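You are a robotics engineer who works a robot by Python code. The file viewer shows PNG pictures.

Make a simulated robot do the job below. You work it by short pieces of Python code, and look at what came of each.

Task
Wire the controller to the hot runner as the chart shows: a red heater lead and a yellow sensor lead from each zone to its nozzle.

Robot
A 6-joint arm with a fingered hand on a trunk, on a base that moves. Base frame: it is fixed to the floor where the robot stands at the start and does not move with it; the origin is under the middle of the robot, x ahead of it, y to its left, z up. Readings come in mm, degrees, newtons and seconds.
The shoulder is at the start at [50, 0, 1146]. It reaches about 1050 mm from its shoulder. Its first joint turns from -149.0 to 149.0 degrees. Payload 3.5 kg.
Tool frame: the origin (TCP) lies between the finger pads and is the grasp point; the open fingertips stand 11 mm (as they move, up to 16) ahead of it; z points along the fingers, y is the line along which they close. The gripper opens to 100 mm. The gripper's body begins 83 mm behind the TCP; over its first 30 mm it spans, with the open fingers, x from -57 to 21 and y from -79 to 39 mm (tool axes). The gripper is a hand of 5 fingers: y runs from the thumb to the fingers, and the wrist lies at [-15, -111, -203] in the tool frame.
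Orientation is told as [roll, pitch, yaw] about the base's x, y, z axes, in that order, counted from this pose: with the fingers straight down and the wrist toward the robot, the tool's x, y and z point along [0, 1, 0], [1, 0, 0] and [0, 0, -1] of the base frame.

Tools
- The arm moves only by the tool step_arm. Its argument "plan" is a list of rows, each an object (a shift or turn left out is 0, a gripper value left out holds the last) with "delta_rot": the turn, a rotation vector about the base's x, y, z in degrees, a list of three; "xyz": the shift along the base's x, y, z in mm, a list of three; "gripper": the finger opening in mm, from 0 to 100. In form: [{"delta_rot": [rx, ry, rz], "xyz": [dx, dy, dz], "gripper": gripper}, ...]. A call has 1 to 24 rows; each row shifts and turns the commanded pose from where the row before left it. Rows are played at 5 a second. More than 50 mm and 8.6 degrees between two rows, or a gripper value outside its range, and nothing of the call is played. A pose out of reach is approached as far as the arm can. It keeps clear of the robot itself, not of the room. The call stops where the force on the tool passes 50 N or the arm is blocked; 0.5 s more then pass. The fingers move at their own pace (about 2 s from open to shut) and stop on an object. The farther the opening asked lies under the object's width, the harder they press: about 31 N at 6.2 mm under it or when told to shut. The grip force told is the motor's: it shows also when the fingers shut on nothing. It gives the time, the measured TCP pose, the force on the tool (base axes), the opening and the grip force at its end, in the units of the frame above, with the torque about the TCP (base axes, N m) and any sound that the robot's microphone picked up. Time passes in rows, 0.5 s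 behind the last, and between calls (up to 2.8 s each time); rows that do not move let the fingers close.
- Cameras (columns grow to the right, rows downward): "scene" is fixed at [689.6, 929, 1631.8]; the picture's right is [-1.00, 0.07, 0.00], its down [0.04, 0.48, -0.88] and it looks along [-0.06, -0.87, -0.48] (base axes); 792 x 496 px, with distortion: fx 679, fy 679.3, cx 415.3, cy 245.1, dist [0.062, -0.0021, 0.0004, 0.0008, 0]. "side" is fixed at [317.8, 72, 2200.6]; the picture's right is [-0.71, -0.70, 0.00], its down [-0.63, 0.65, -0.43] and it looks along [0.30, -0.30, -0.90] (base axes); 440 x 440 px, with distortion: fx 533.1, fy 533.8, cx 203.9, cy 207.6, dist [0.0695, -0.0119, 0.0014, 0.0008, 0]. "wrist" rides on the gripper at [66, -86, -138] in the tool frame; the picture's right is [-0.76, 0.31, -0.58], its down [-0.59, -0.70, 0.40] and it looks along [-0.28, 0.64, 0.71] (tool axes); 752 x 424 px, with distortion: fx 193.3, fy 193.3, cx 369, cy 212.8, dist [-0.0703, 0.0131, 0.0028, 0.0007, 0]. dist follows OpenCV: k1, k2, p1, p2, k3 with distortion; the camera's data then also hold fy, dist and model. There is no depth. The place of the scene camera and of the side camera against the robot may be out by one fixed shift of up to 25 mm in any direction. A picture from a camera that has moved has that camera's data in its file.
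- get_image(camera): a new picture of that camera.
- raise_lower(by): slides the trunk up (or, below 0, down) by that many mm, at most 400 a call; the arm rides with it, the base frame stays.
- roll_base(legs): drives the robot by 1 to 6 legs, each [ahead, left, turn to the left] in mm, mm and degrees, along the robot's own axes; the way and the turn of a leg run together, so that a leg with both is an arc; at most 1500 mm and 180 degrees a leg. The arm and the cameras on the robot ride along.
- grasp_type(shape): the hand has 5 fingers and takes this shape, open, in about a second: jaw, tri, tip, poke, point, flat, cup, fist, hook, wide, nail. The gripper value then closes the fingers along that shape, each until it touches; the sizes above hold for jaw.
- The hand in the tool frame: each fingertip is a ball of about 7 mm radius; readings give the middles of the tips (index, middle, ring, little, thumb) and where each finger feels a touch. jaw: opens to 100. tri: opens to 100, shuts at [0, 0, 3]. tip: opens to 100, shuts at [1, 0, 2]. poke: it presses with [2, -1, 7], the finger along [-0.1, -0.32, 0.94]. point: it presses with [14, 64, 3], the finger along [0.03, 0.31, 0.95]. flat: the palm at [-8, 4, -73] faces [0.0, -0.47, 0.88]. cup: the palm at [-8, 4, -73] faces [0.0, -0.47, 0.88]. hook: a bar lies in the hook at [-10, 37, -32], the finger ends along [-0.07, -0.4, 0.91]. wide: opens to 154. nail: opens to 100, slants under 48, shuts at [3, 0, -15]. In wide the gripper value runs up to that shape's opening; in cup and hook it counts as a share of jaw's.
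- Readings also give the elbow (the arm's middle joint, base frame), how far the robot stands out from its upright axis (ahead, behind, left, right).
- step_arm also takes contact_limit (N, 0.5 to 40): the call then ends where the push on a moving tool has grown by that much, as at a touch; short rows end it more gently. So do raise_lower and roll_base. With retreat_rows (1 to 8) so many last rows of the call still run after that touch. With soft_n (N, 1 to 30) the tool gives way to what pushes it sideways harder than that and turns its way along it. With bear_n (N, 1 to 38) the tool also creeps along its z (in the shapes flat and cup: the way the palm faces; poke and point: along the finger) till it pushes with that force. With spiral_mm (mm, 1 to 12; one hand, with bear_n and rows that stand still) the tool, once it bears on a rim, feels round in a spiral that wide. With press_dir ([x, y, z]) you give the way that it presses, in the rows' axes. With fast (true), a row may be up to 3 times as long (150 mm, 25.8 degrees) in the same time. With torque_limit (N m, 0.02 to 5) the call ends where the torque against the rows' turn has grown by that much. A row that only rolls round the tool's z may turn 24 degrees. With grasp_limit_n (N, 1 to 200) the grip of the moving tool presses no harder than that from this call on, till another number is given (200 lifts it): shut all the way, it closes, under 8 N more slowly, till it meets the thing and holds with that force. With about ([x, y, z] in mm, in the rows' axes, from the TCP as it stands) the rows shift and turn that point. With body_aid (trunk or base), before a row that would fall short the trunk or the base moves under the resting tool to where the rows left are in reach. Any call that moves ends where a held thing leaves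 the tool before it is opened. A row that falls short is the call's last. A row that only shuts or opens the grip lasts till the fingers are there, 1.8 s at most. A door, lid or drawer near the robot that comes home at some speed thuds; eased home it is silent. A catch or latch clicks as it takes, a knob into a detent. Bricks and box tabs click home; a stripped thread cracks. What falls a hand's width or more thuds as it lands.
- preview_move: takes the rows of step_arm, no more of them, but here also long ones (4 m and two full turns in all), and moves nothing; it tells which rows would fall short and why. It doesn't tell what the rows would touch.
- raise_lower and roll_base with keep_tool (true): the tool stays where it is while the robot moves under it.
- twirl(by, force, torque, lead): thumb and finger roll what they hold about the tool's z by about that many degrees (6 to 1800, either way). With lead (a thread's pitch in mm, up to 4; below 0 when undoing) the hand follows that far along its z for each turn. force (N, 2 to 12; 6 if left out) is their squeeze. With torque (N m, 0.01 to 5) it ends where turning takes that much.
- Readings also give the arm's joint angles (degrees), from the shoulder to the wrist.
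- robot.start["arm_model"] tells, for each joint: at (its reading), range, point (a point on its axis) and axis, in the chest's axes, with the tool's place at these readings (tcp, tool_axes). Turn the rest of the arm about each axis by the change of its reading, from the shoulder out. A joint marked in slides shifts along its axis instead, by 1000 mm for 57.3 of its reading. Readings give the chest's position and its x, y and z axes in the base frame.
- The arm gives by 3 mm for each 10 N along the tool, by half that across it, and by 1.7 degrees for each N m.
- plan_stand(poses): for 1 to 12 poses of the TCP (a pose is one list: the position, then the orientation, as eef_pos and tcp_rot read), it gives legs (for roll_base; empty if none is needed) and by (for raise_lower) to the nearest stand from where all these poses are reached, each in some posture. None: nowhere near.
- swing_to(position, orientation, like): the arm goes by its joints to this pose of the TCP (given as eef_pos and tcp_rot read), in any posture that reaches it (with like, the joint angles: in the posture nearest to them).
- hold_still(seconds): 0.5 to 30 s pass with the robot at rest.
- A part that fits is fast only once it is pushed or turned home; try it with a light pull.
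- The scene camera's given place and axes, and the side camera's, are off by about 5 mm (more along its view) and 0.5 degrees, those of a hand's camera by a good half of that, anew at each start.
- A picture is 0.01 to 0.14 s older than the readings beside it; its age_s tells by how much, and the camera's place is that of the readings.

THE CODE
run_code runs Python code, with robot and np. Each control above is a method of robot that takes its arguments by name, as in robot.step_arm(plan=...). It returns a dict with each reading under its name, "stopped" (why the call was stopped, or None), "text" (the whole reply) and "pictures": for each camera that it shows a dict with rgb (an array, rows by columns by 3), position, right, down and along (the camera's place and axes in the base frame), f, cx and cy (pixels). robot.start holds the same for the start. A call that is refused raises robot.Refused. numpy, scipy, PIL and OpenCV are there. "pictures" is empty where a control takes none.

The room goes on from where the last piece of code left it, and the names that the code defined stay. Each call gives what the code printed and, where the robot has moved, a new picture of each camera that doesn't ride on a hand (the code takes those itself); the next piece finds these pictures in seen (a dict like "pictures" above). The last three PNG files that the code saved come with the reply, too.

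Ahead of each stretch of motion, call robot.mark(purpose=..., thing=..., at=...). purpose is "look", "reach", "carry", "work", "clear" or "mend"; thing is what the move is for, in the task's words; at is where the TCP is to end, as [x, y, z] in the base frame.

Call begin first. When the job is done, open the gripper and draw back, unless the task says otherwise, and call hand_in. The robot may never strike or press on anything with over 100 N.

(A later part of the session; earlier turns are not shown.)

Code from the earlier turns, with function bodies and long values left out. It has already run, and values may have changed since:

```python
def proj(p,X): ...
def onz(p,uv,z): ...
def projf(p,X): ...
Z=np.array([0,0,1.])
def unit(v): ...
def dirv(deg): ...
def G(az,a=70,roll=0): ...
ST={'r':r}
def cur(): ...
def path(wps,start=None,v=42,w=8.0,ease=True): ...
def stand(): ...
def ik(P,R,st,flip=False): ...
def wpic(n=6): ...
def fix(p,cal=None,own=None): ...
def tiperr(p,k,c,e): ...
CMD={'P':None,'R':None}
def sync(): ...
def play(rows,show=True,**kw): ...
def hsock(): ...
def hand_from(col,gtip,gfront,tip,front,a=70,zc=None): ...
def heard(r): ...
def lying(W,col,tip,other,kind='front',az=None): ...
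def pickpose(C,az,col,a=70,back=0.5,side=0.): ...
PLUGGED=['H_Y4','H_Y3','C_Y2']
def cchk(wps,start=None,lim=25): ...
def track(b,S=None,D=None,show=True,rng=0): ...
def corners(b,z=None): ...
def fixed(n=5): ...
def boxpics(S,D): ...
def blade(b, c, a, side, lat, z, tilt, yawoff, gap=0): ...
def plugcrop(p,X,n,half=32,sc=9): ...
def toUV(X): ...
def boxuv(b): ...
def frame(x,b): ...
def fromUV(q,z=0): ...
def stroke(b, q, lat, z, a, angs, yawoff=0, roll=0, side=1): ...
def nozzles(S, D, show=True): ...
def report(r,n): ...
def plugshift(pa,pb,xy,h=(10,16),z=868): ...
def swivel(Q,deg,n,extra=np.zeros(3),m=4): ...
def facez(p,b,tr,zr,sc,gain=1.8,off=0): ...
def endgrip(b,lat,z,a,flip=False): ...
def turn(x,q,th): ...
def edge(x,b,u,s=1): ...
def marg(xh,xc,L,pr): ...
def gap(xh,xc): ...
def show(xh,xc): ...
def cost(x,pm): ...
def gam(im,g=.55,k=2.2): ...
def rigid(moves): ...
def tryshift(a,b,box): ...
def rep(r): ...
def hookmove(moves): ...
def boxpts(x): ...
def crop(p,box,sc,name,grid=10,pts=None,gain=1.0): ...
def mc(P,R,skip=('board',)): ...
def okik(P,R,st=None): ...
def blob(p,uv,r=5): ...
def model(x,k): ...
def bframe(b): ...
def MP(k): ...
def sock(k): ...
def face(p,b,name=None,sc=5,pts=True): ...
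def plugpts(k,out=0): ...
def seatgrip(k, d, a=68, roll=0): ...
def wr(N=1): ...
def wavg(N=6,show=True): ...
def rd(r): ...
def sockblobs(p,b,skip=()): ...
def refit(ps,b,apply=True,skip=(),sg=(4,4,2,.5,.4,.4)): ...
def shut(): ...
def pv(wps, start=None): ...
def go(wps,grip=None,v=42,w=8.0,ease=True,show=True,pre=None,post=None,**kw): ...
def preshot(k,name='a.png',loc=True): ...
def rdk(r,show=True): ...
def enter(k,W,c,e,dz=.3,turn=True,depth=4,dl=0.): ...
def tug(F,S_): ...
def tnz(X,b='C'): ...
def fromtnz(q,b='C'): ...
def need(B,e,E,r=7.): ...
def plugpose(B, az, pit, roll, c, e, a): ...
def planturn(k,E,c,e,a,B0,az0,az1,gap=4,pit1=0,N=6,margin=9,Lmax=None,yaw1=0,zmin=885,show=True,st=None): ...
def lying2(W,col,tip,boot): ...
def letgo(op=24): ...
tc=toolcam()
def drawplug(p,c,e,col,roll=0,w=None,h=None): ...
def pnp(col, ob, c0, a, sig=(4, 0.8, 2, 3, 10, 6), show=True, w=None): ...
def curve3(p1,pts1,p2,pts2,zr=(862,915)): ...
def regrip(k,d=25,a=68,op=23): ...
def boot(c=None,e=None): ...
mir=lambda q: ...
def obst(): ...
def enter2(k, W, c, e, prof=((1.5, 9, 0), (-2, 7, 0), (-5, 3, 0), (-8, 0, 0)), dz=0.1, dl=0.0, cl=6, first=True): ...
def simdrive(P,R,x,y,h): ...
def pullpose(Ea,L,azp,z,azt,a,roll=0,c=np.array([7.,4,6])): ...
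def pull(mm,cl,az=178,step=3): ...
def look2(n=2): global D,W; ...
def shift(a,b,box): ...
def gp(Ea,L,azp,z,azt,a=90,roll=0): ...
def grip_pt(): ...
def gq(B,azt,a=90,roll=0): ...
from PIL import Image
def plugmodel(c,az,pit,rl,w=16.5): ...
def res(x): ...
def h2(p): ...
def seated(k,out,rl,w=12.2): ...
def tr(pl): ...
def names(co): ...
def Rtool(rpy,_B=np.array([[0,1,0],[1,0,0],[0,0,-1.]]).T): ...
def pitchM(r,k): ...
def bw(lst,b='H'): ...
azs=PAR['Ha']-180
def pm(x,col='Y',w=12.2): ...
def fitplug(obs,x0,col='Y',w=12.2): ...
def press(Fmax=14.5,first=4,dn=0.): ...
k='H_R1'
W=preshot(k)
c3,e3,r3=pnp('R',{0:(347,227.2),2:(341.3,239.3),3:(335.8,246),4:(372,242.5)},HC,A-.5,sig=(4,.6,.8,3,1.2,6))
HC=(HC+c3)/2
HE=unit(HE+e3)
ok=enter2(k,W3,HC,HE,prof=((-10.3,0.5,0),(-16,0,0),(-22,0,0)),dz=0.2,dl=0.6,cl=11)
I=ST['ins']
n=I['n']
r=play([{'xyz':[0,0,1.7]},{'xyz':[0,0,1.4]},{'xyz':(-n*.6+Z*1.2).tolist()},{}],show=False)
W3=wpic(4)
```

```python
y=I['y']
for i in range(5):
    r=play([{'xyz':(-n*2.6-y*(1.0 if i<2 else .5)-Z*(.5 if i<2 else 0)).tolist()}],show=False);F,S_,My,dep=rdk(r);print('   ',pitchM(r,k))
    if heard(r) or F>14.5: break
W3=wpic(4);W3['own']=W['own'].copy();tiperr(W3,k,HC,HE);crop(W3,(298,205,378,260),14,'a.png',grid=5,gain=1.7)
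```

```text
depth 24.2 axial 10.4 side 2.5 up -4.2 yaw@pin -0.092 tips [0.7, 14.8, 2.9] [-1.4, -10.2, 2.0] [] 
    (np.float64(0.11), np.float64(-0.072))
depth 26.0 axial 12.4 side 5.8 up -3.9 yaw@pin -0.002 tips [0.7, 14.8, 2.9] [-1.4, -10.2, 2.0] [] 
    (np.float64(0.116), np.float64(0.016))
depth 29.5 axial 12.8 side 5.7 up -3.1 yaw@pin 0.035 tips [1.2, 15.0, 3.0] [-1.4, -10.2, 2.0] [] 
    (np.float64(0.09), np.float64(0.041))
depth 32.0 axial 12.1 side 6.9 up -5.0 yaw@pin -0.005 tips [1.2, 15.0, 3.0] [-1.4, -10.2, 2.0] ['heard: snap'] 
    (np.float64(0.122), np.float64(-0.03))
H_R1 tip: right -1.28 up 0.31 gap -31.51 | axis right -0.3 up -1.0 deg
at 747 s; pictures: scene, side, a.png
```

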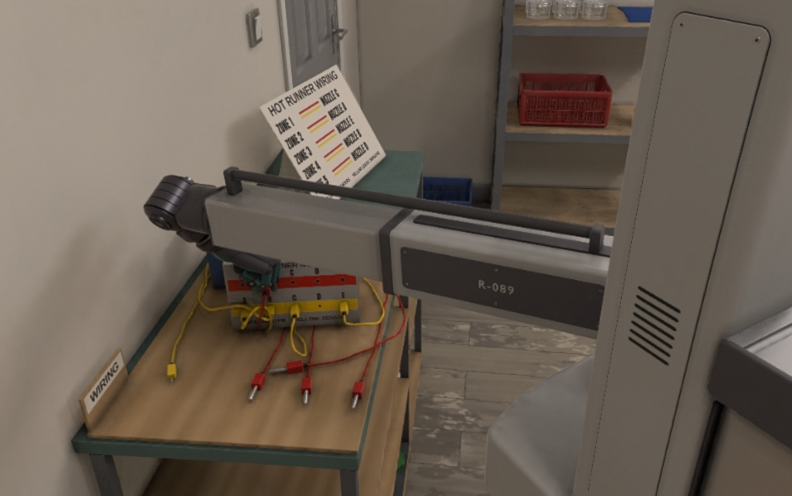

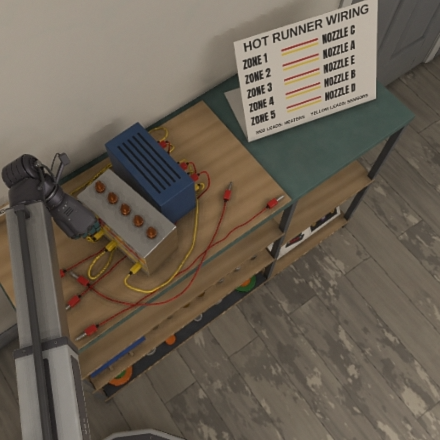

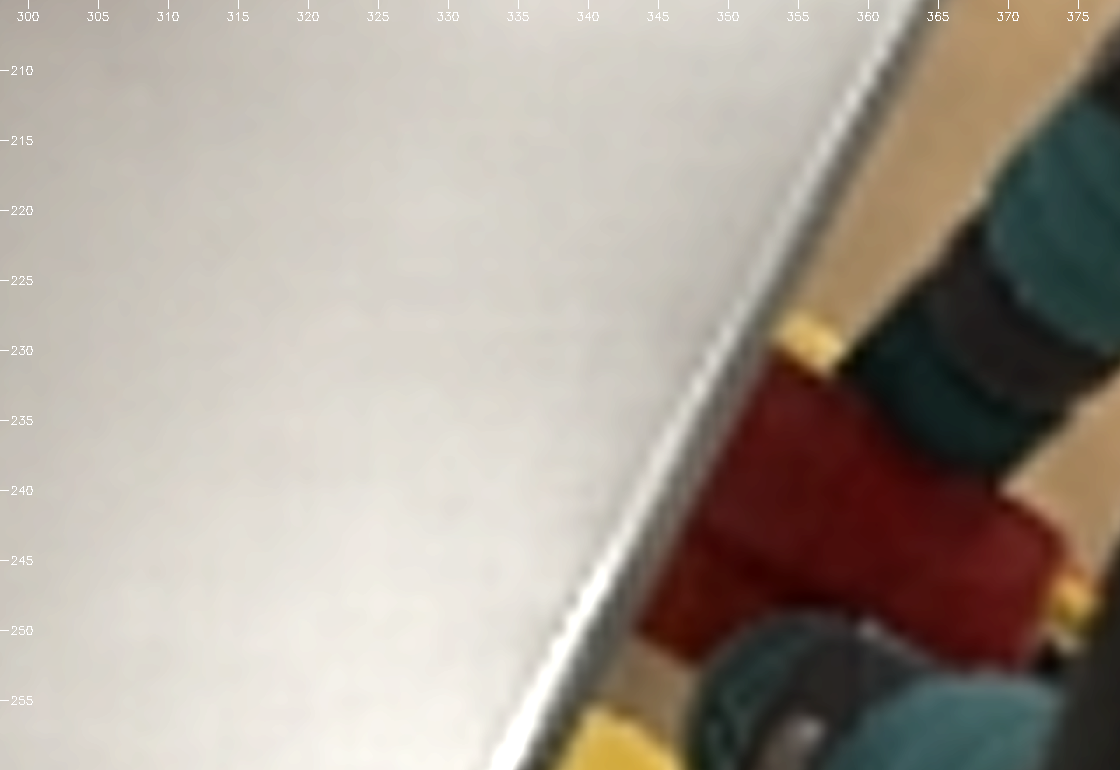

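```python
hold=tug(F,S_);print('holds',hold)
S,D=fixed(4);Sq=fix(S);Dq=fix(D)
T_=onz(Sq,[(269,371),(306,365.2)],867.5);e_=unit(T_[0]-T_[1]);C=(T_[0]-e_*44+T_[1]+e_*22.5)/2;az=float(np.degrees(np.arctan2(e_[1],e_[0])));print(C,az,np.linalg.norm(T_[0]-T_[1]))
A=80;Pk,Rk=pickpose(C,az,'R',A,back=5);Ph=Pk+Z*24
P,R=cur();n=sock('H_R1')[1]
w=[(P-R[:,2]*26+n*8,R),(np.array([858,-70,985.]),G(-58,80)),(np.array([836,-35,945.]),G(-12,80)),(Ph,Rk)]
PLUGGED.append('H_R1')
ok=cchk(w,start=(P,R));print(pv(w),ik(Pk,Rk,stand()).round())
crop(S,(215,265,400,420),6,'b.png',gain=1.5)
```

```text
depth 28.9 axial -7.4 side -1.1 up -3.9 yaw@pin 0.019 tips [0.2, 12.9, 2.8] [2.6, -11.0, 2.5] [] 
holds True
[825.  -22.3 867.5] 9.782985202205694 63.18403720415157
rows 14 BAD min [ -38.3   77.1  482.2  -38.3 -115.6   69.2] max [-32.3  89.  748.3 -29.2 -49.8 144.3]
clearance {'H': (11, 'pip', 0), 'H_R1': (10, 'thumb', 0)}
(True, 'every row is in reach') [-33.  74. 488. -32. -47.  71.]
at 748 s; pictures: scene, side, b.png
```

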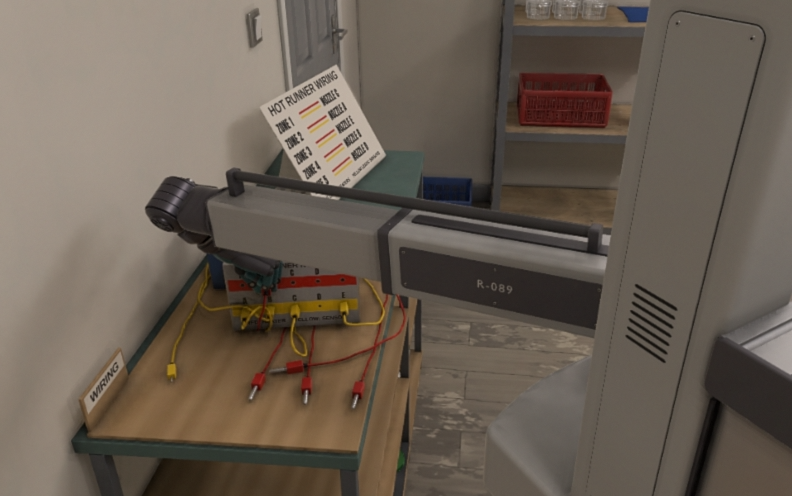

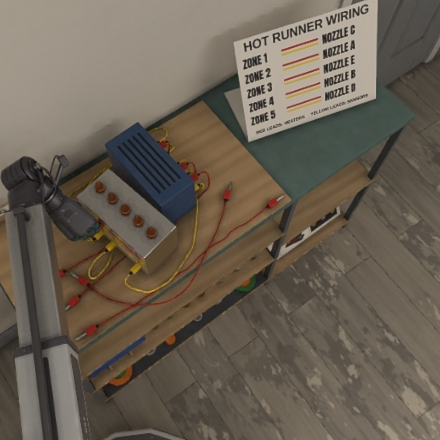

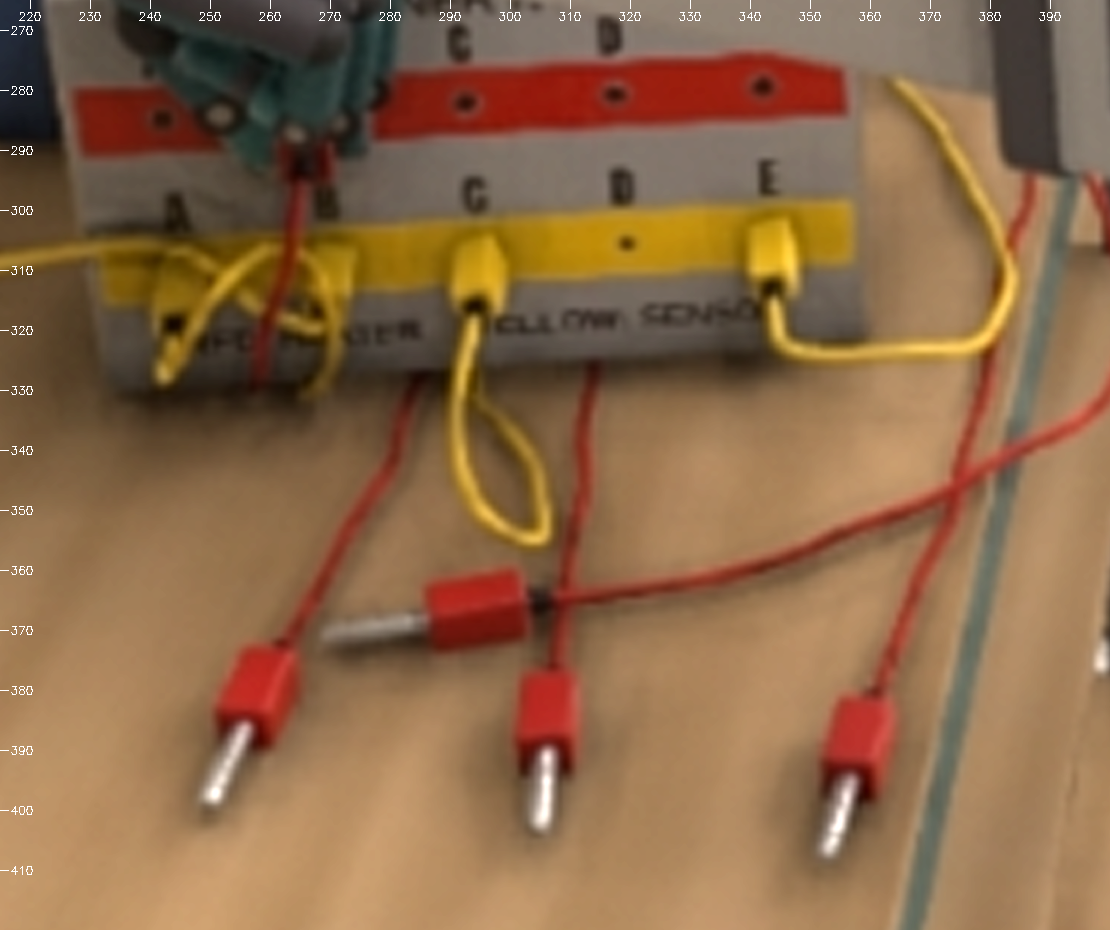

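```python
print(ST['r']['joint angles'])
A=82;Pk,Rk=pickpose(C,az,'R',A,back=5);Rk=G(az,A,2);Ph=Pk+Z*24
w=[(P-R[:,2]*25+n*8,G(-83,76)),(np.array([858,-70,985.]),G(-56,78)),(np.array([840,-38,948.]),G(-16,81,1)),(Ph,Rk)]
cchk(w,start=(P,R));okp=pv(w);print(okp)
if okp[0]:
    robot.mark(purpose='clear',thing='red heater plug in B',at=w[0][0].tolist())
    letgo(27)
    robot.mark(purpose='reach',thing='red heater plug for zone 3',at=Pk.tolist())
    rows,_,_=path(w,(CMD['P'],CMD['R']),30,8)
    r=play(rows)
    W=wpic(5);q=fix(W);e_=dirv(az);S,D=fixed(4)
    crop(W,(280,190,410,300),8,'a.png',gain=1.5,pts=proj(q,[C+e_*44,C+e_*14,C-e_*22.5]));print(r['fingertips'])
    Image.fromarray(np.clip(W['rgb']*1.5,0,255).astype('uint8')).resize((1504,848),Image.LANCZOS).save('c.png')
```

```text
[-32.1, 87.0, 0.0, 15.4, -29.2, -113.6, 144.2]
rows 14 ok min [ -38.2   78.   490.6  -38.2 -113.7   66.6] max [-32.3  88.7 748.3 -28.6 -52.9 144.3]
clearance {'H': (11, 'pip', 0), 'H_R1': (10, 'thumb', 0)}
(True, 'every row is in reach')
t 751.9 pos [819.9, -23.3, 897.0] rpy [7.5, 1.9, -80.4] F [0.7, 0.2, 0.2] w 26.1 0.0 q [-33.1, 78.0, 0.0, 0.7, -28.7, -53.3, 66.6]  
    joints allow a turn about the tool's z of: [120.0, 0.0] | stops so far: 1, the hardest at 51 N
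[[0.7, 21.5, 3.3], [-9.1, -10.6, -31.9], [-23.0, -15.7, -41.5], [-32.5, -16.1, -49.1], [0.2, -21.8, 3.0]]
at 752 s; pictures: scene, side, a.png, c.png
```

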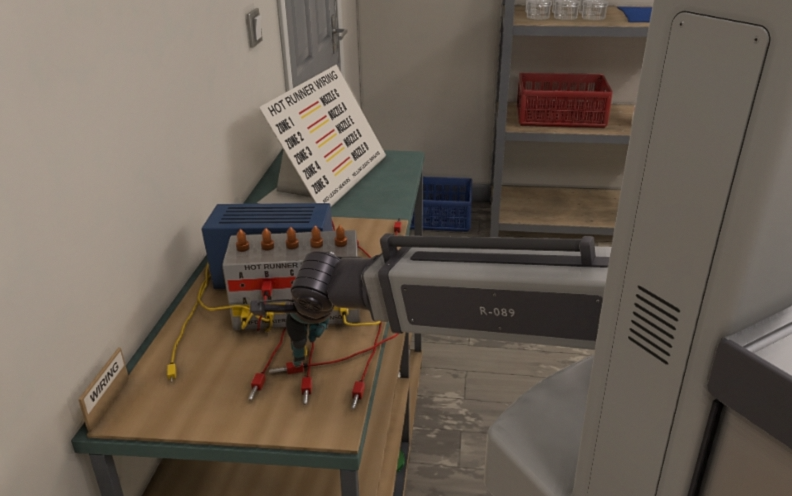

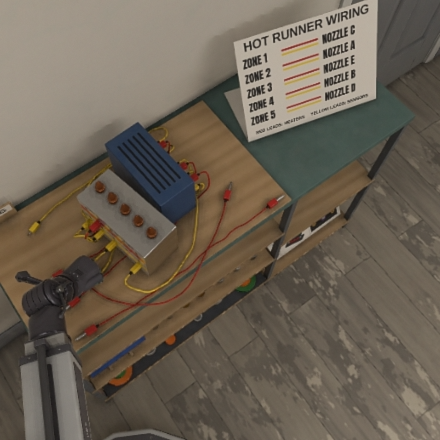

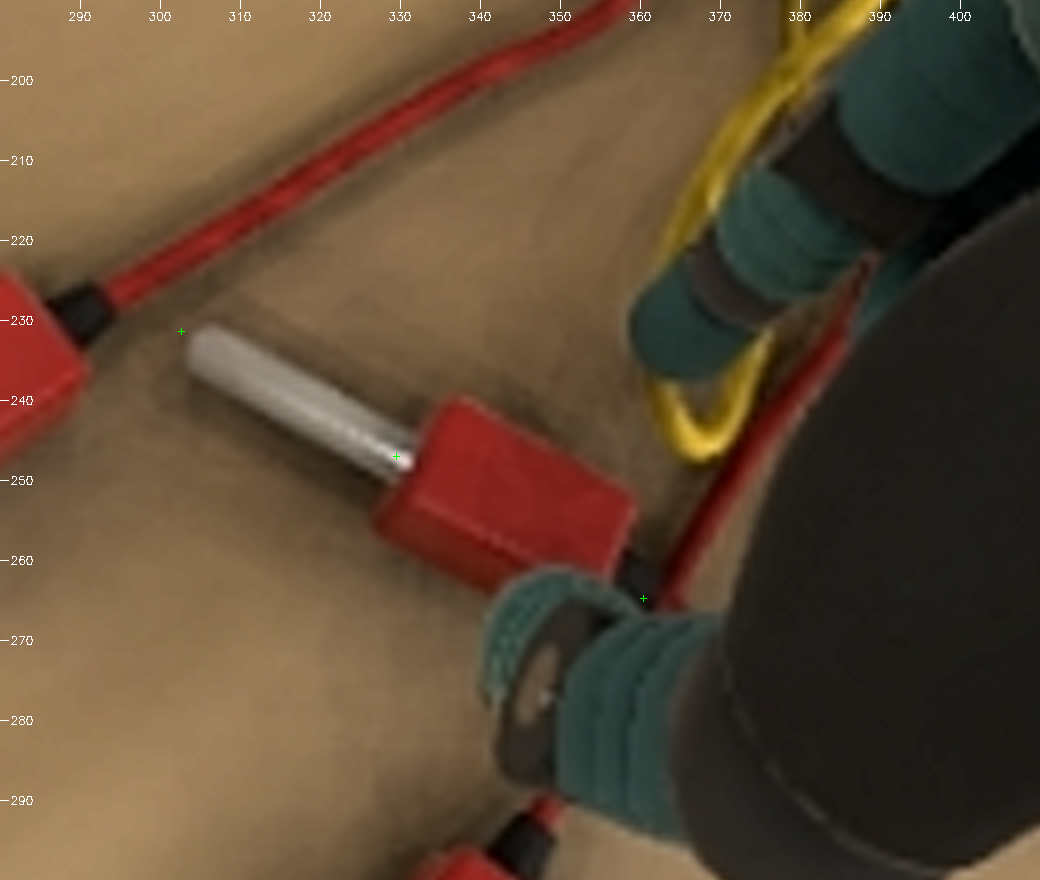

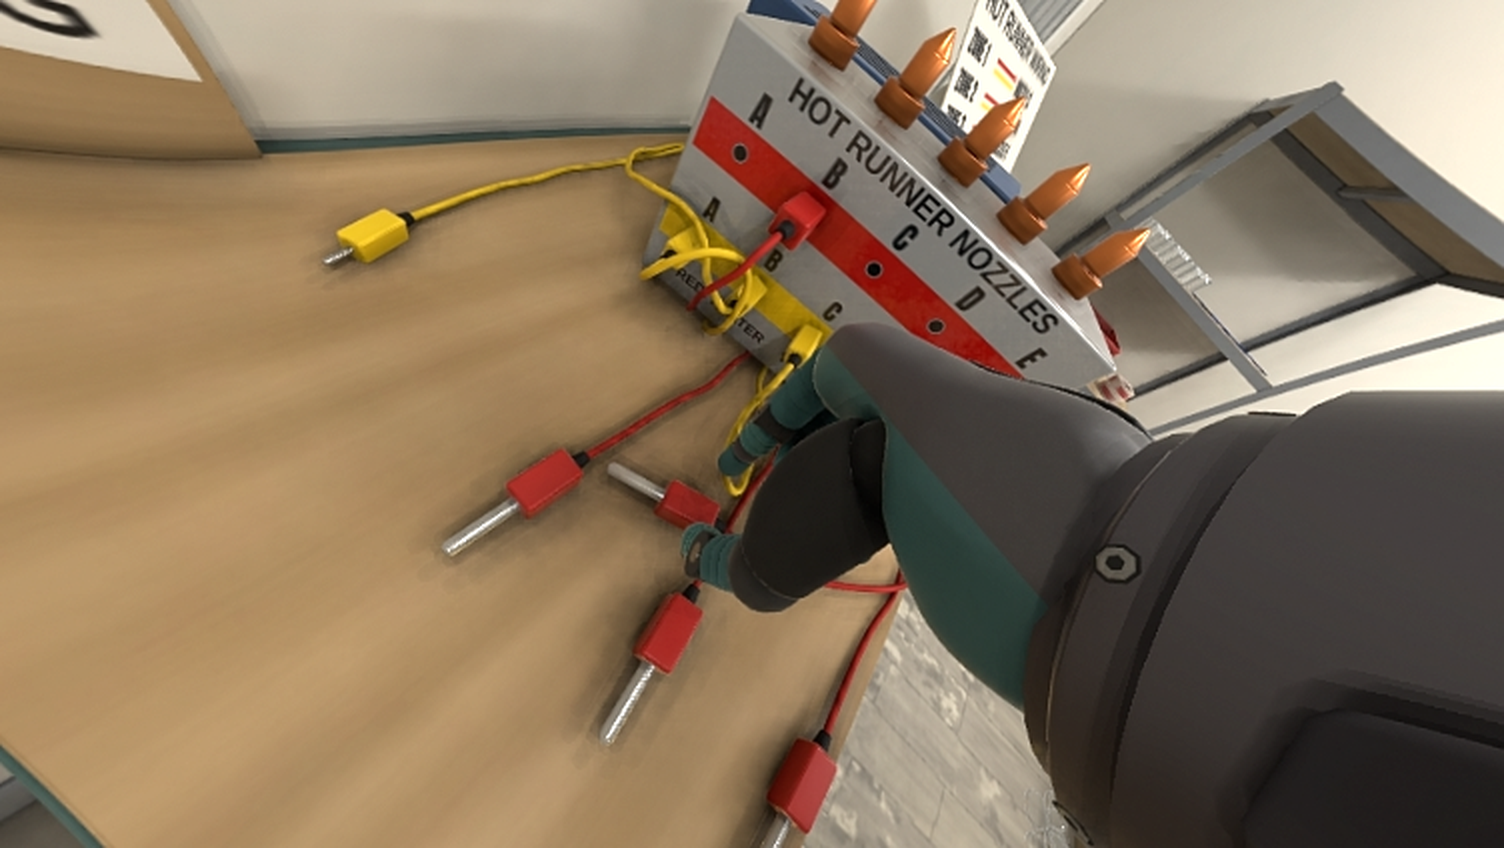

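```python
C,az=lying(W,'R',(303.7,233),(331,248))
print('Y4 loop',onz(q,[(362,238),(364,244),(368,247.5),(374,240)],866))
Pk,Rk=pickpose(C,az,'R',A,back=3.5);Rk=G(az,A,1);Pk[2]=871.7;print(Pk,'index',Pk+Rk@np.array([.7,21.5,3.3]),ik(Pk,Rk,stand()).round())
refit([W],'H',apply=False)
```

```text
plug [823.3 -22.4 868.5] az 11.3 len 30.0
Y4 loop [[816.7 -53.2 866. ]
 [811.1 -48.8 866. ]
 [805.2 -48.7 866. ]
 [803.9 -61.4 866. ]]
[818.6 -23.3 871.7] index [824.  -44.1 868.2] [-33.  75. 496. -30. -49.  68.]
[['H_R0', 'H_R2', 'H_R3']] d [-1.41, -0.72, 0.06, 0.1, 0.01, -0.0] res [ 0.   0.   0.   0.2 -0.2 -0.1] | centre [ 831.8 -201.5] az 92.2 moved 12.4
at 752 s; pictures: none, as the robot has not moved
```

```python
sync();r=go([(Pk+Z*9,Rk),(Pk,Rk)],v=9,w=5,ease=False)
W=shut();crop(W,(298,205,378,260),14,'a.png',gain=1.6)
```

```text
t 753.5 pos [818.1, -24.0, 872.3] rpy [8.4, 1.0, -78.4] F [0.1, -2.1, 3.9] w 26.1 0.2 q [-32.8, 74.7, 0.0, 0.7, -29.8, -48.2, 67.1]  
    joints allow a turn about the tool's z of: [130.0, -10.0] | stops so far: 1, the hardest at 51 N
t 755.7 pos [818.0, -22.4, 872.7] rpy [8.4, 1.1, -78.4] F [-0.3, -0.7, 1.1] w 13.4 30.7 q [-32.7, 74.6, 0.0, 0.7, -29.7, -48.2, 67.0]  
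    mean force: [0.08, -0.05, 0.58] | touch: [[-0.5, 13.4, 2.6], -, -, -, [1.2, -3.1, 2.4]] | joints allow a turn about the tool's z of: [130.0, -10.0] | stops so far: 1, the hardest at 51 N
[[-0.1, 17.6, 3.3], [-9.9, -13.2, -37.3], [-23.7, -19.2, -48.2], [-30.5, -17.3, -57.6], [0.7, -7.1, 2.1]]
at 757 s; pictures: scene, side, a.png
```

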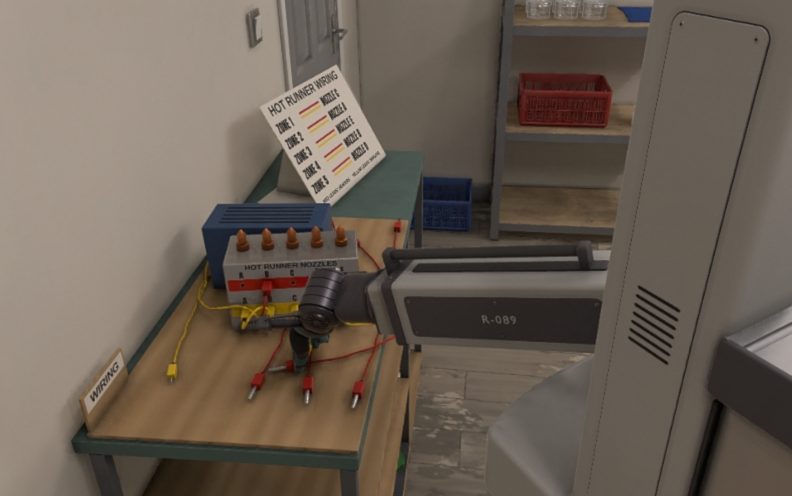

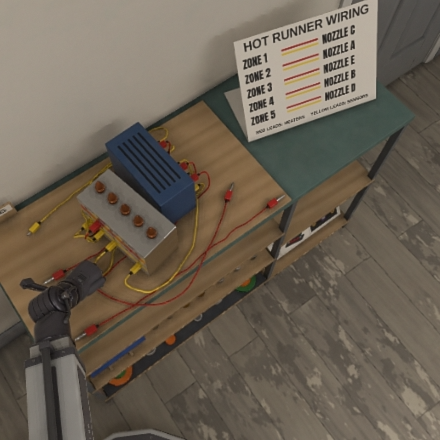

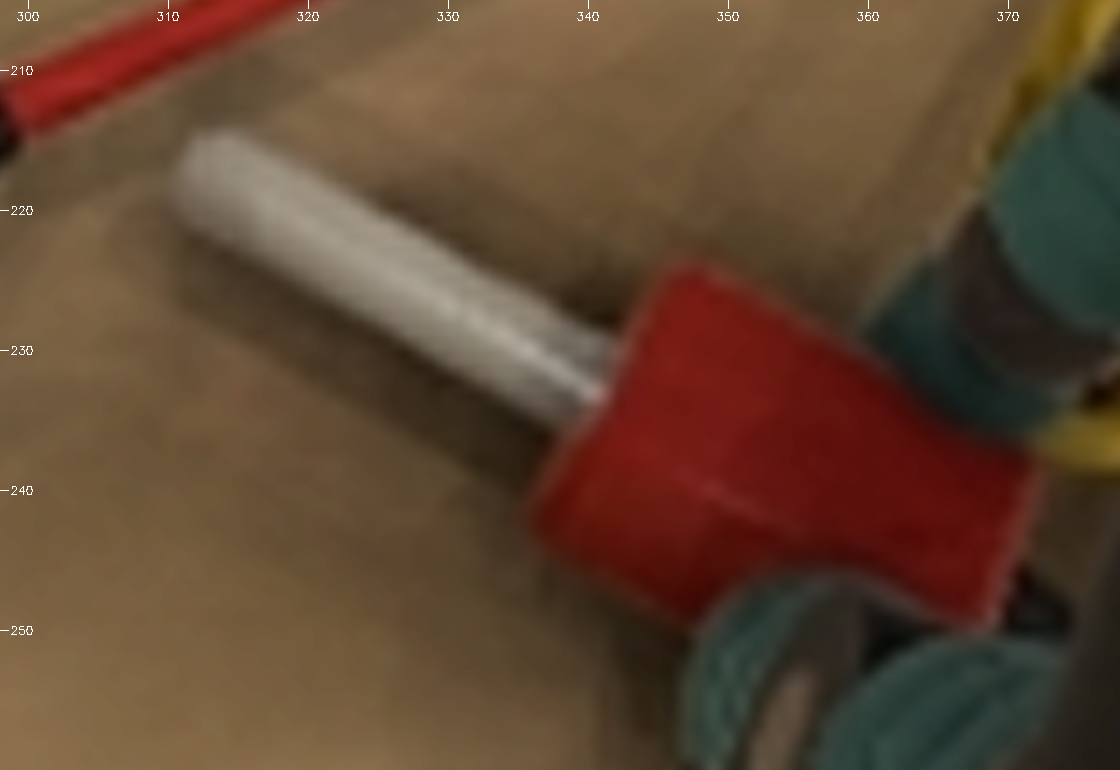

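```python
k='H_R4';GT,GF=(310.7,216.4),(340.8,233.0)
HC,HE=hand_from('R',GT,GF,GT,GF,A)
c1,e1,r1=pnp('R',{0:(346.7,223),2:(341.2,235.5),3:(335.6,243),4:(373,237.7),6:(369,250),8:GT},HC,A,sig=(4,.8,1,3,1.5,6))
X,n=sock(k);print(tnz(boot(),'H'))
w=bw([((28,116,896),6,0,0),((48,108,945),-22,0,0),((74,94,966),-56,0,0),((90.6,72.5,X[2]),azs,0,0)])
ok=cchk(w)
robot.mark(purpose='carry',thing='red heater plug for zone 3 to nozzle E',at=w[-1][0].tolist())
if ok:
    r=go(w,v=24)
    W=preshot(k)
    crop(W,(298,205,378,260),14,'b.png',gain=1.7,pts=np.vstack([projf(tc,drawplug(None,HC,HE,'R'))[8:10],proj(fix(W),sock(k)[0])]))
    tiperr(W,k,HC,HE)
```

```text
c0 [6.  5.5 4.5] len 30.1 finger mid y 5.250000000000001
fwd,lat,up,yaw,pitch [-0.  -0.1 -0.  -2.1 -0.3] res [ 0.1 -0.1 -0.1  0.1] c [6.  5.3 4.3] tip [49.5  3.7 10.7]
fwd,lat,up,yaw,pitch,roll [-0.   0.3 -0.4 -1.9 -0.8  5.6] sd [0.2 0.5 0.7 0.9 1.2 2.4] res [ 0.6 -1.3 -0.1  0.  -1.8  1.2  0.5 -1.1  0.4  1.3  0.3 -0.1] c [6.  5.7 4.7] tip [49.4  4.2 11.4]
[ 23.2 116.  869.2]
rows 14 ok min [ -36.    74.8  491.4  -38.  -112.6   67.3] max [-27.6  86.7 628.2 -28.1 -48.7 143.4]
clearance {'board': (17, 'thumb', 0)}
t 760.2 pos [742.7, -94.6, 967.0] rpy [8.4, -0.2, -179.8] F [0.4, 0.1, 0.0] w 13.1 30.8 q [-27.4, 86.5, 0.0, 8.5, -28.2, -112.6, 143.3]  
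    touch: [[-0.3, 14.1, 3.3], -, -, -, [-0.3, -2.2, 1.7]] | joints allow a turn about the tool's z of: [10.0, -80.0] | stops so far: 1, the hardest at 51 N
own [0.37, -0.69, 0.04, -0.09, -0.0, -0.02] corr -0.38
[[-0.1, 17.6, 3.3], [-8.3, -15.6, -48.1], [-23.1, -20.5, -54.8], [-32.0, -17.4, -62.9], [-0.3, -6.4, 1.8]]
H_R4 tip: right 0.43 up -0.56 gap 3.29 | axis right -0.0 up 0.2 deg
at 760 s; pictures: scene, side, a.png, b.png
```

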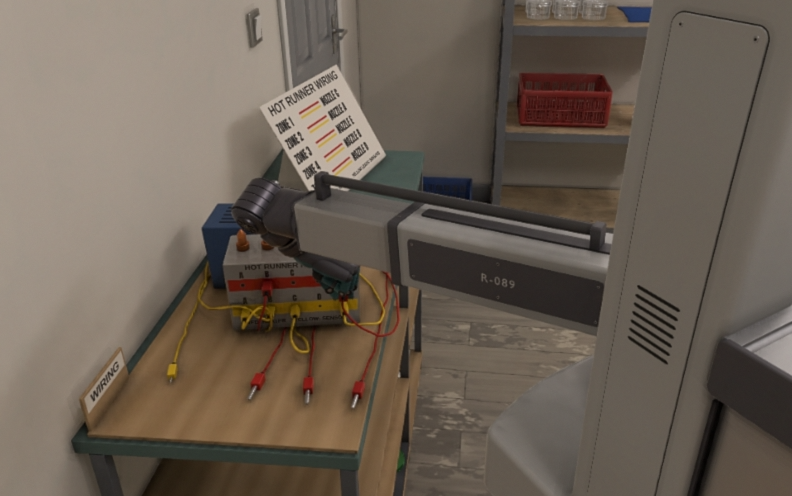

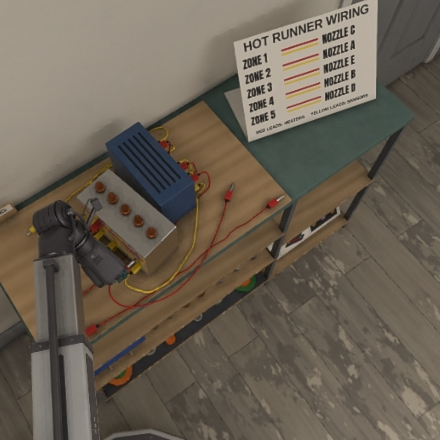

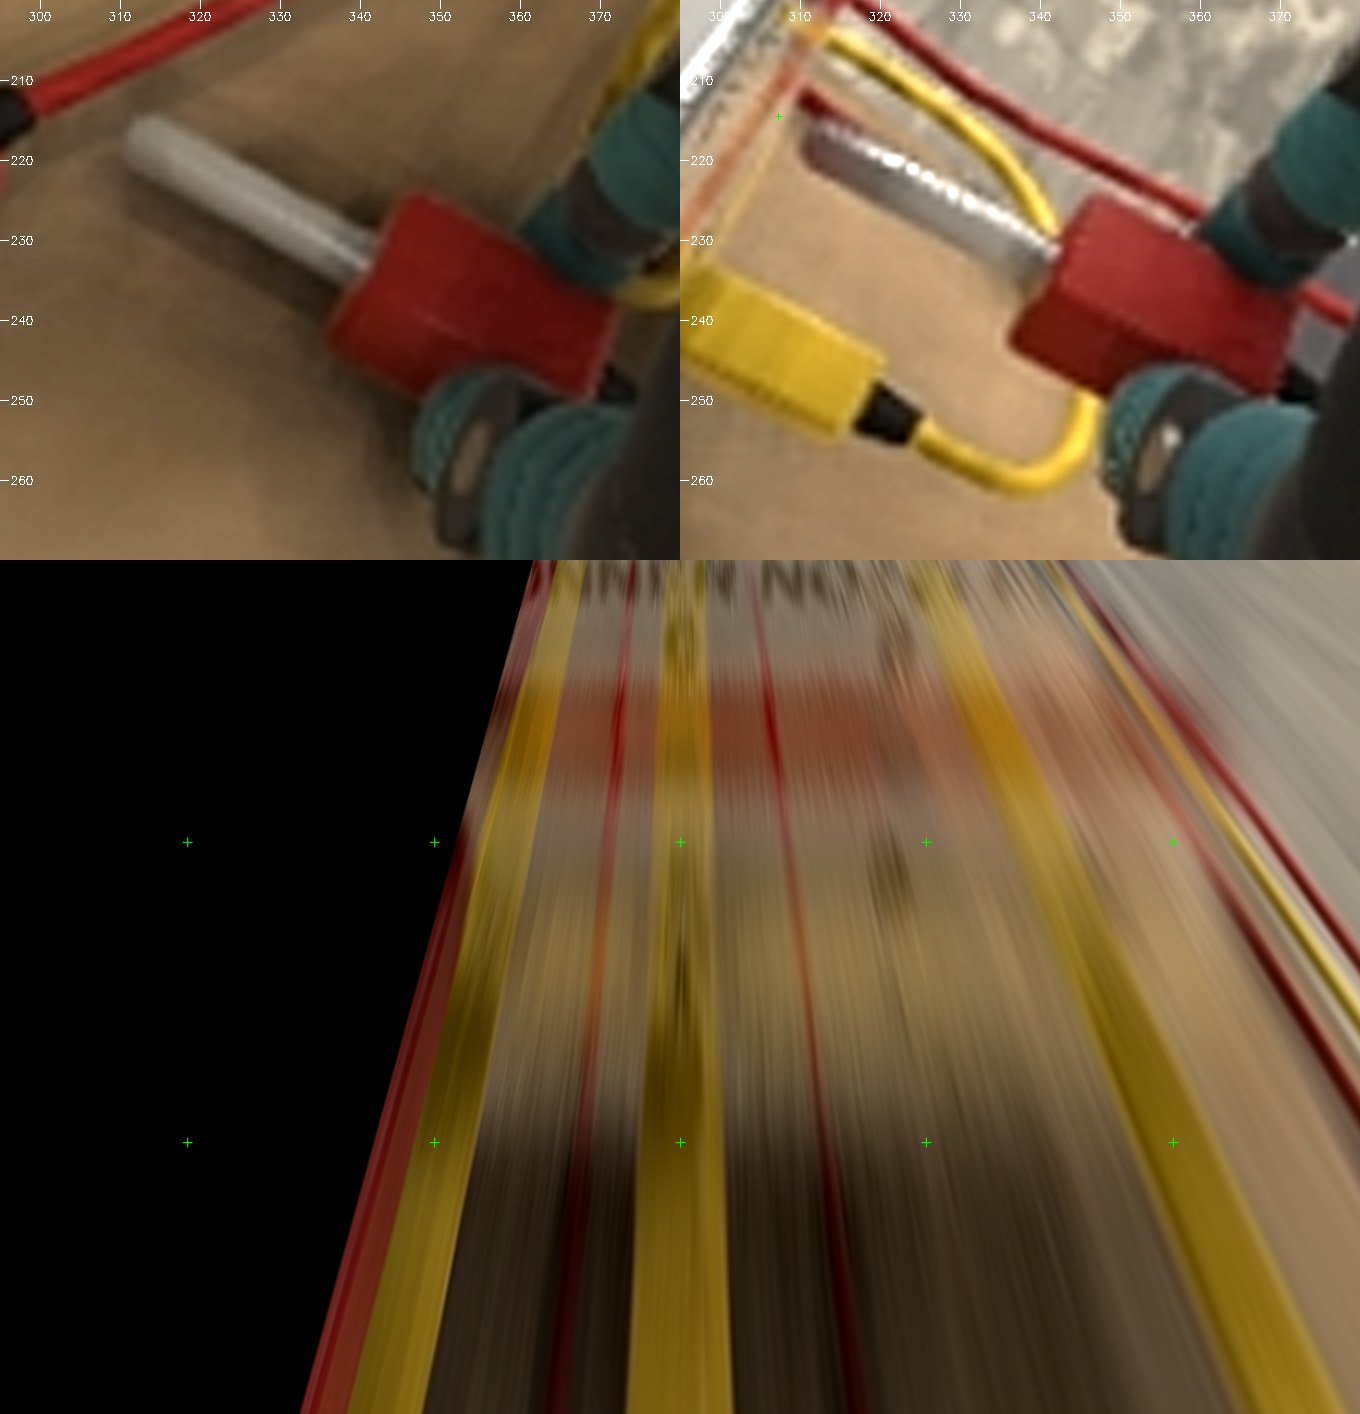

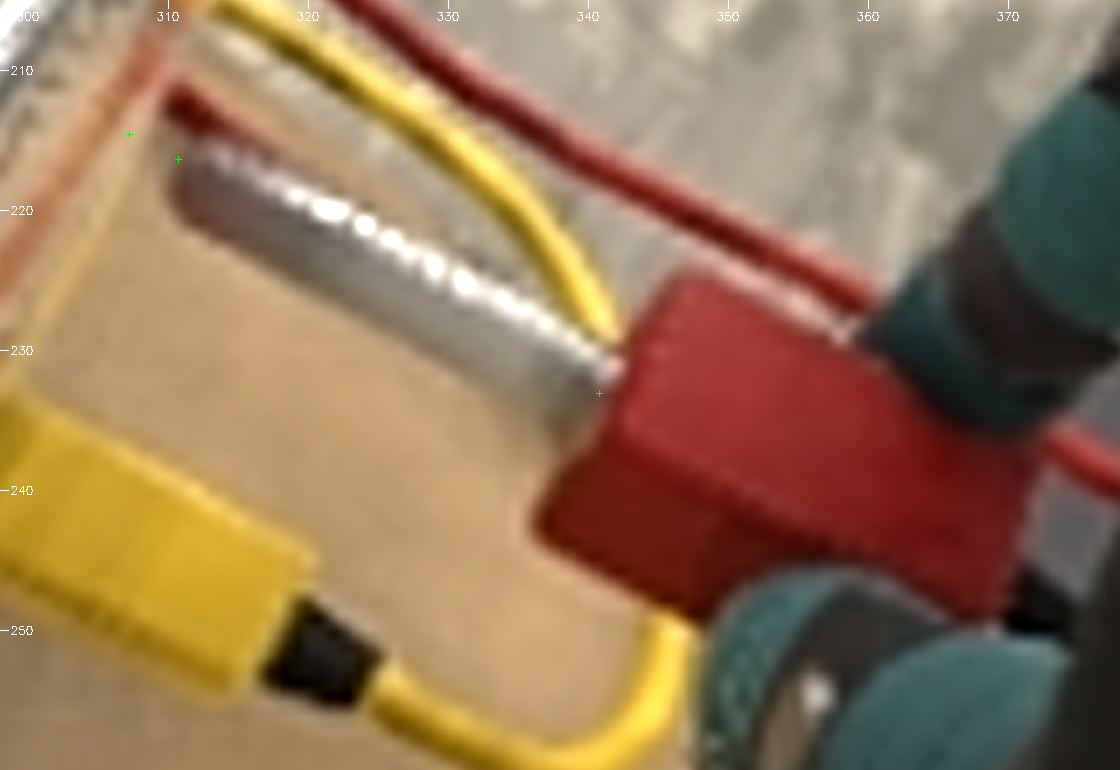

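```python
W['own']=np.zeros(6);q=fix(W);tiperr(W,k,HC,HE)
pts=[sock(kk)[0]+sock(kk)[1]*36.5 for kk in ('H_Y4','H_Y2','H_Y1','H_R1')]+[MP(kk) for kk in ('H_R4','H_R3','H_R2')]
uv=proj(q,np.array(pts));print(uv)
crop(W,(150,150,400,424),4,'a.png',gain=1.3,pts=uv)
S,D=fixed(5);Sq=fix(S);uvs=proj(Sq,np.array([MP('H_R%d'%i) for i in range(5)]+[MP('H_Y3')]));crop(S,(220,260,370,335),8,'b.png',gain=1.5,pts=uvs)
```

```text
H_R4 tip: right 0.76 up -0.68 gap 4.00 | axis right -0.0 up 0.1 deg
[[325.2 254.5]
 [281.3 345.9]
 [247.9 416.4]
 [244.  456.6]
 [306.3 214.3]
 [276.4 260.2]
 [234.  327.2]]
at 760 s; pictures: a.png, b.png
```

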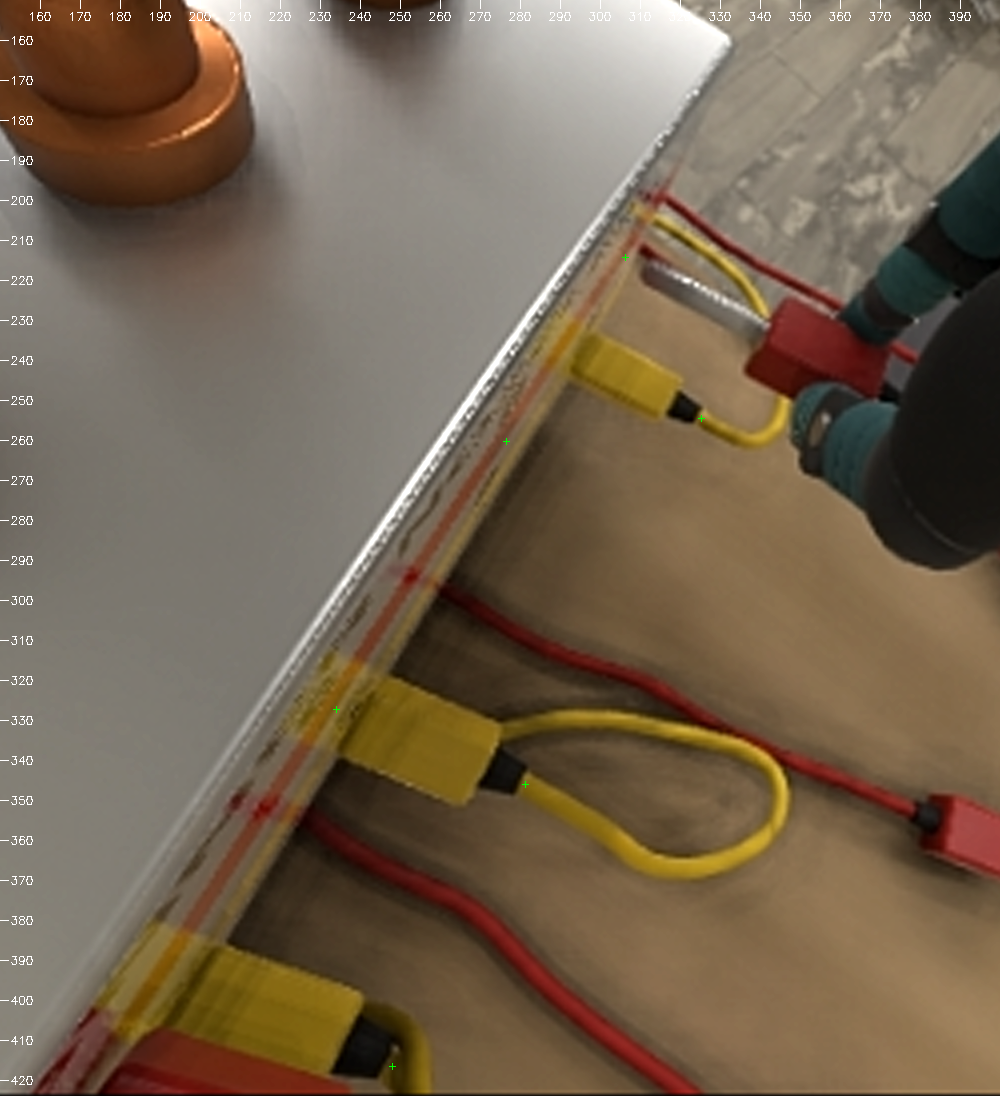

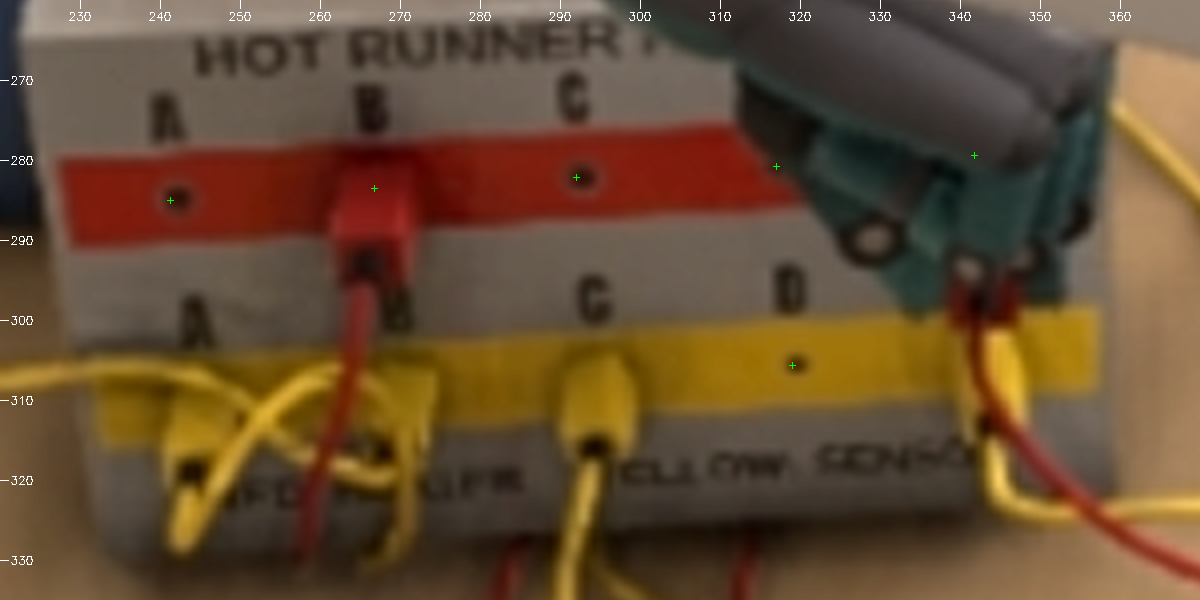

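```python
W['own']=np.array([0.6,1.2,0,0,0,0.])
ok=enter(k,W,HC,HE,dz=0.1,dl=0.1,turn=True,depth=6)
print(ok)
if ok:
    ok,F,S_=press();print(ok,F,S_)
    if ok: print('holds',tug(F,S_))
W=wpic(4);crop(W,(292,185,392,275),9,'a.png',gain=1.5)
```

```text
H_R4 tip: right 0.11 up -0.68 gap 5.18 | axis right -0.0 up 0.1 deg
depth 6.8 axial 0.4 side 0.7 up 0.2 yaw@pin -0.012 tips [-0.1, 17.6, 3.3] [-0.3, -6.4, 1.8] [] 
True
depth 23.2 axial 1.9 side -2.6 up -1.1 yaw@pin -0.049 tips [0.3, 18.2, 4.4] [-1.8, -5.9, 0.4] [] STOP
depth 24.4 axial 9.1 side 1.1 up -1.2 yaw@pin -0.061 tips [0.3, 18.2, 4.4] [-2.3, -5.9, 1.3] [] 
  M (np.float64(0.061), np.float64(-0.007))
depth 27.8 axial 8.9 side 2.8 up -2.1 yaw@pin -0.015 tips [0.3, 18.2, 4.4] [-1.9, -5.5, 1.1] [] 
  M (np.float64(0.056), np.float64(0.02))
depth 28.4 axial 12.8 side 5.2 up -1.9 yaw@pin -0.019 tips [0.3, 18.2, 4.4] [-3.2, -5.2, 1.1] [] 
  M (np.float64(0.093), np.float64(0.051))
depth 29.6 axial 14.6 side 7.0 up -1.8 yaw@pin 0.018 tips [-0.1, 18.1, 4.3] [-1.8, -3.0, 0.6] [] 
  M (np.float64(0.08), np.float64(0.099))
False 14.570692040931625 6.957681644436942
at 766 s; pictures: scene, side, a.png
```

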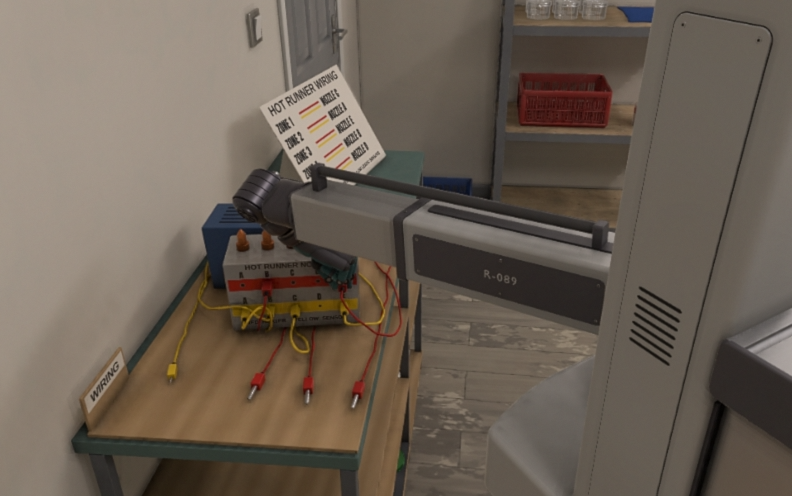

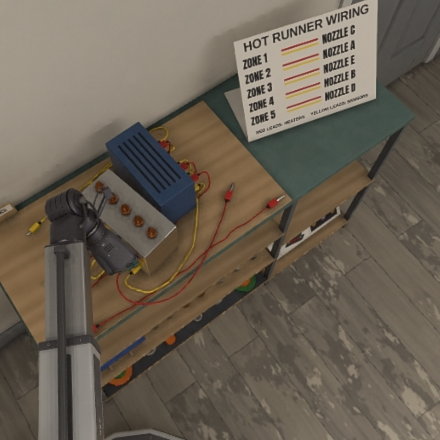

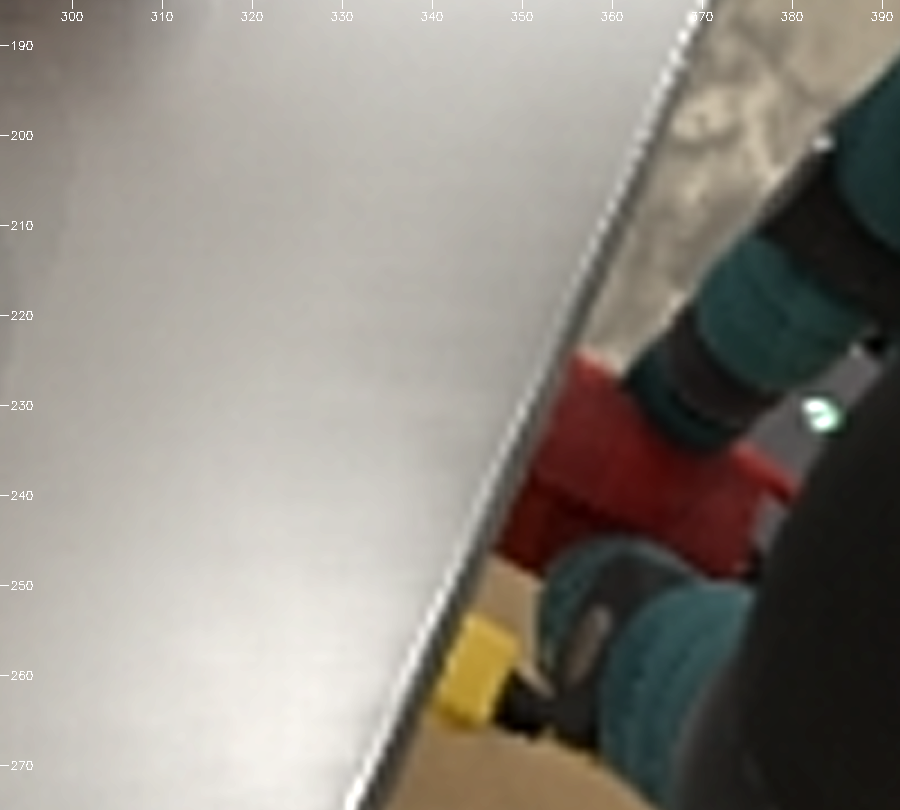

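```python
I=ST['ins'];n,y=I['n'],I['y']
def straighten(k,push=1.0,Fmax=16.5,N=4,M0=(0,0)):
    I=ST['ins'];n,y=I['n'],I['y'];r=ST['r'];F,S_,_,_=rdk(r,False)
    for i in range(N):
        Mp,Mz=pitchM(r,k);sg=np.sign(np.cross(Z,n)@y)
        d=-Z*float(np.clip((Mp-M0[0])*22,-2,2))+np.cross(Z,n)*float(np.clip((Mz-M0[1])*24,-2.5,2.5))-n*(push if F>12 else 2.4)
        r=play([{'xyz':d.tolist()},{}],show=False);F,S_,My,dep=rdk(r);print('   ',pitchM(r,k))
        if heard(r) or F>Fmax: break
    return bool(heard(r)),F,S_
ok,F,S_=straighten(k,push=.8,N=3)
print(ok)
if ok: print('holds',tug(F,S_))
W=wpic(4);crop(W,(292,185,392,275),9,'a.png',gain=1.5)
```

```text
depth 32.4 axial 12.1 side 2.3 up 1.0 yaw@pin -0.027 tips [-0.1, 18.1, 4.3] [-1.9, -4.5, 0.7] ['heard: snap'] 
    (np.float64(0.012), np.float64(0.034))
True
depth 28.0 axial -8.9 side -1.5 up 0.2 yaw@pin 0.188 tips [0.8, 17.1, 4.2] [1.7, -5.4, 0.7] [] 
holds True
at 767 s; pictures: scene, side, a.png
```

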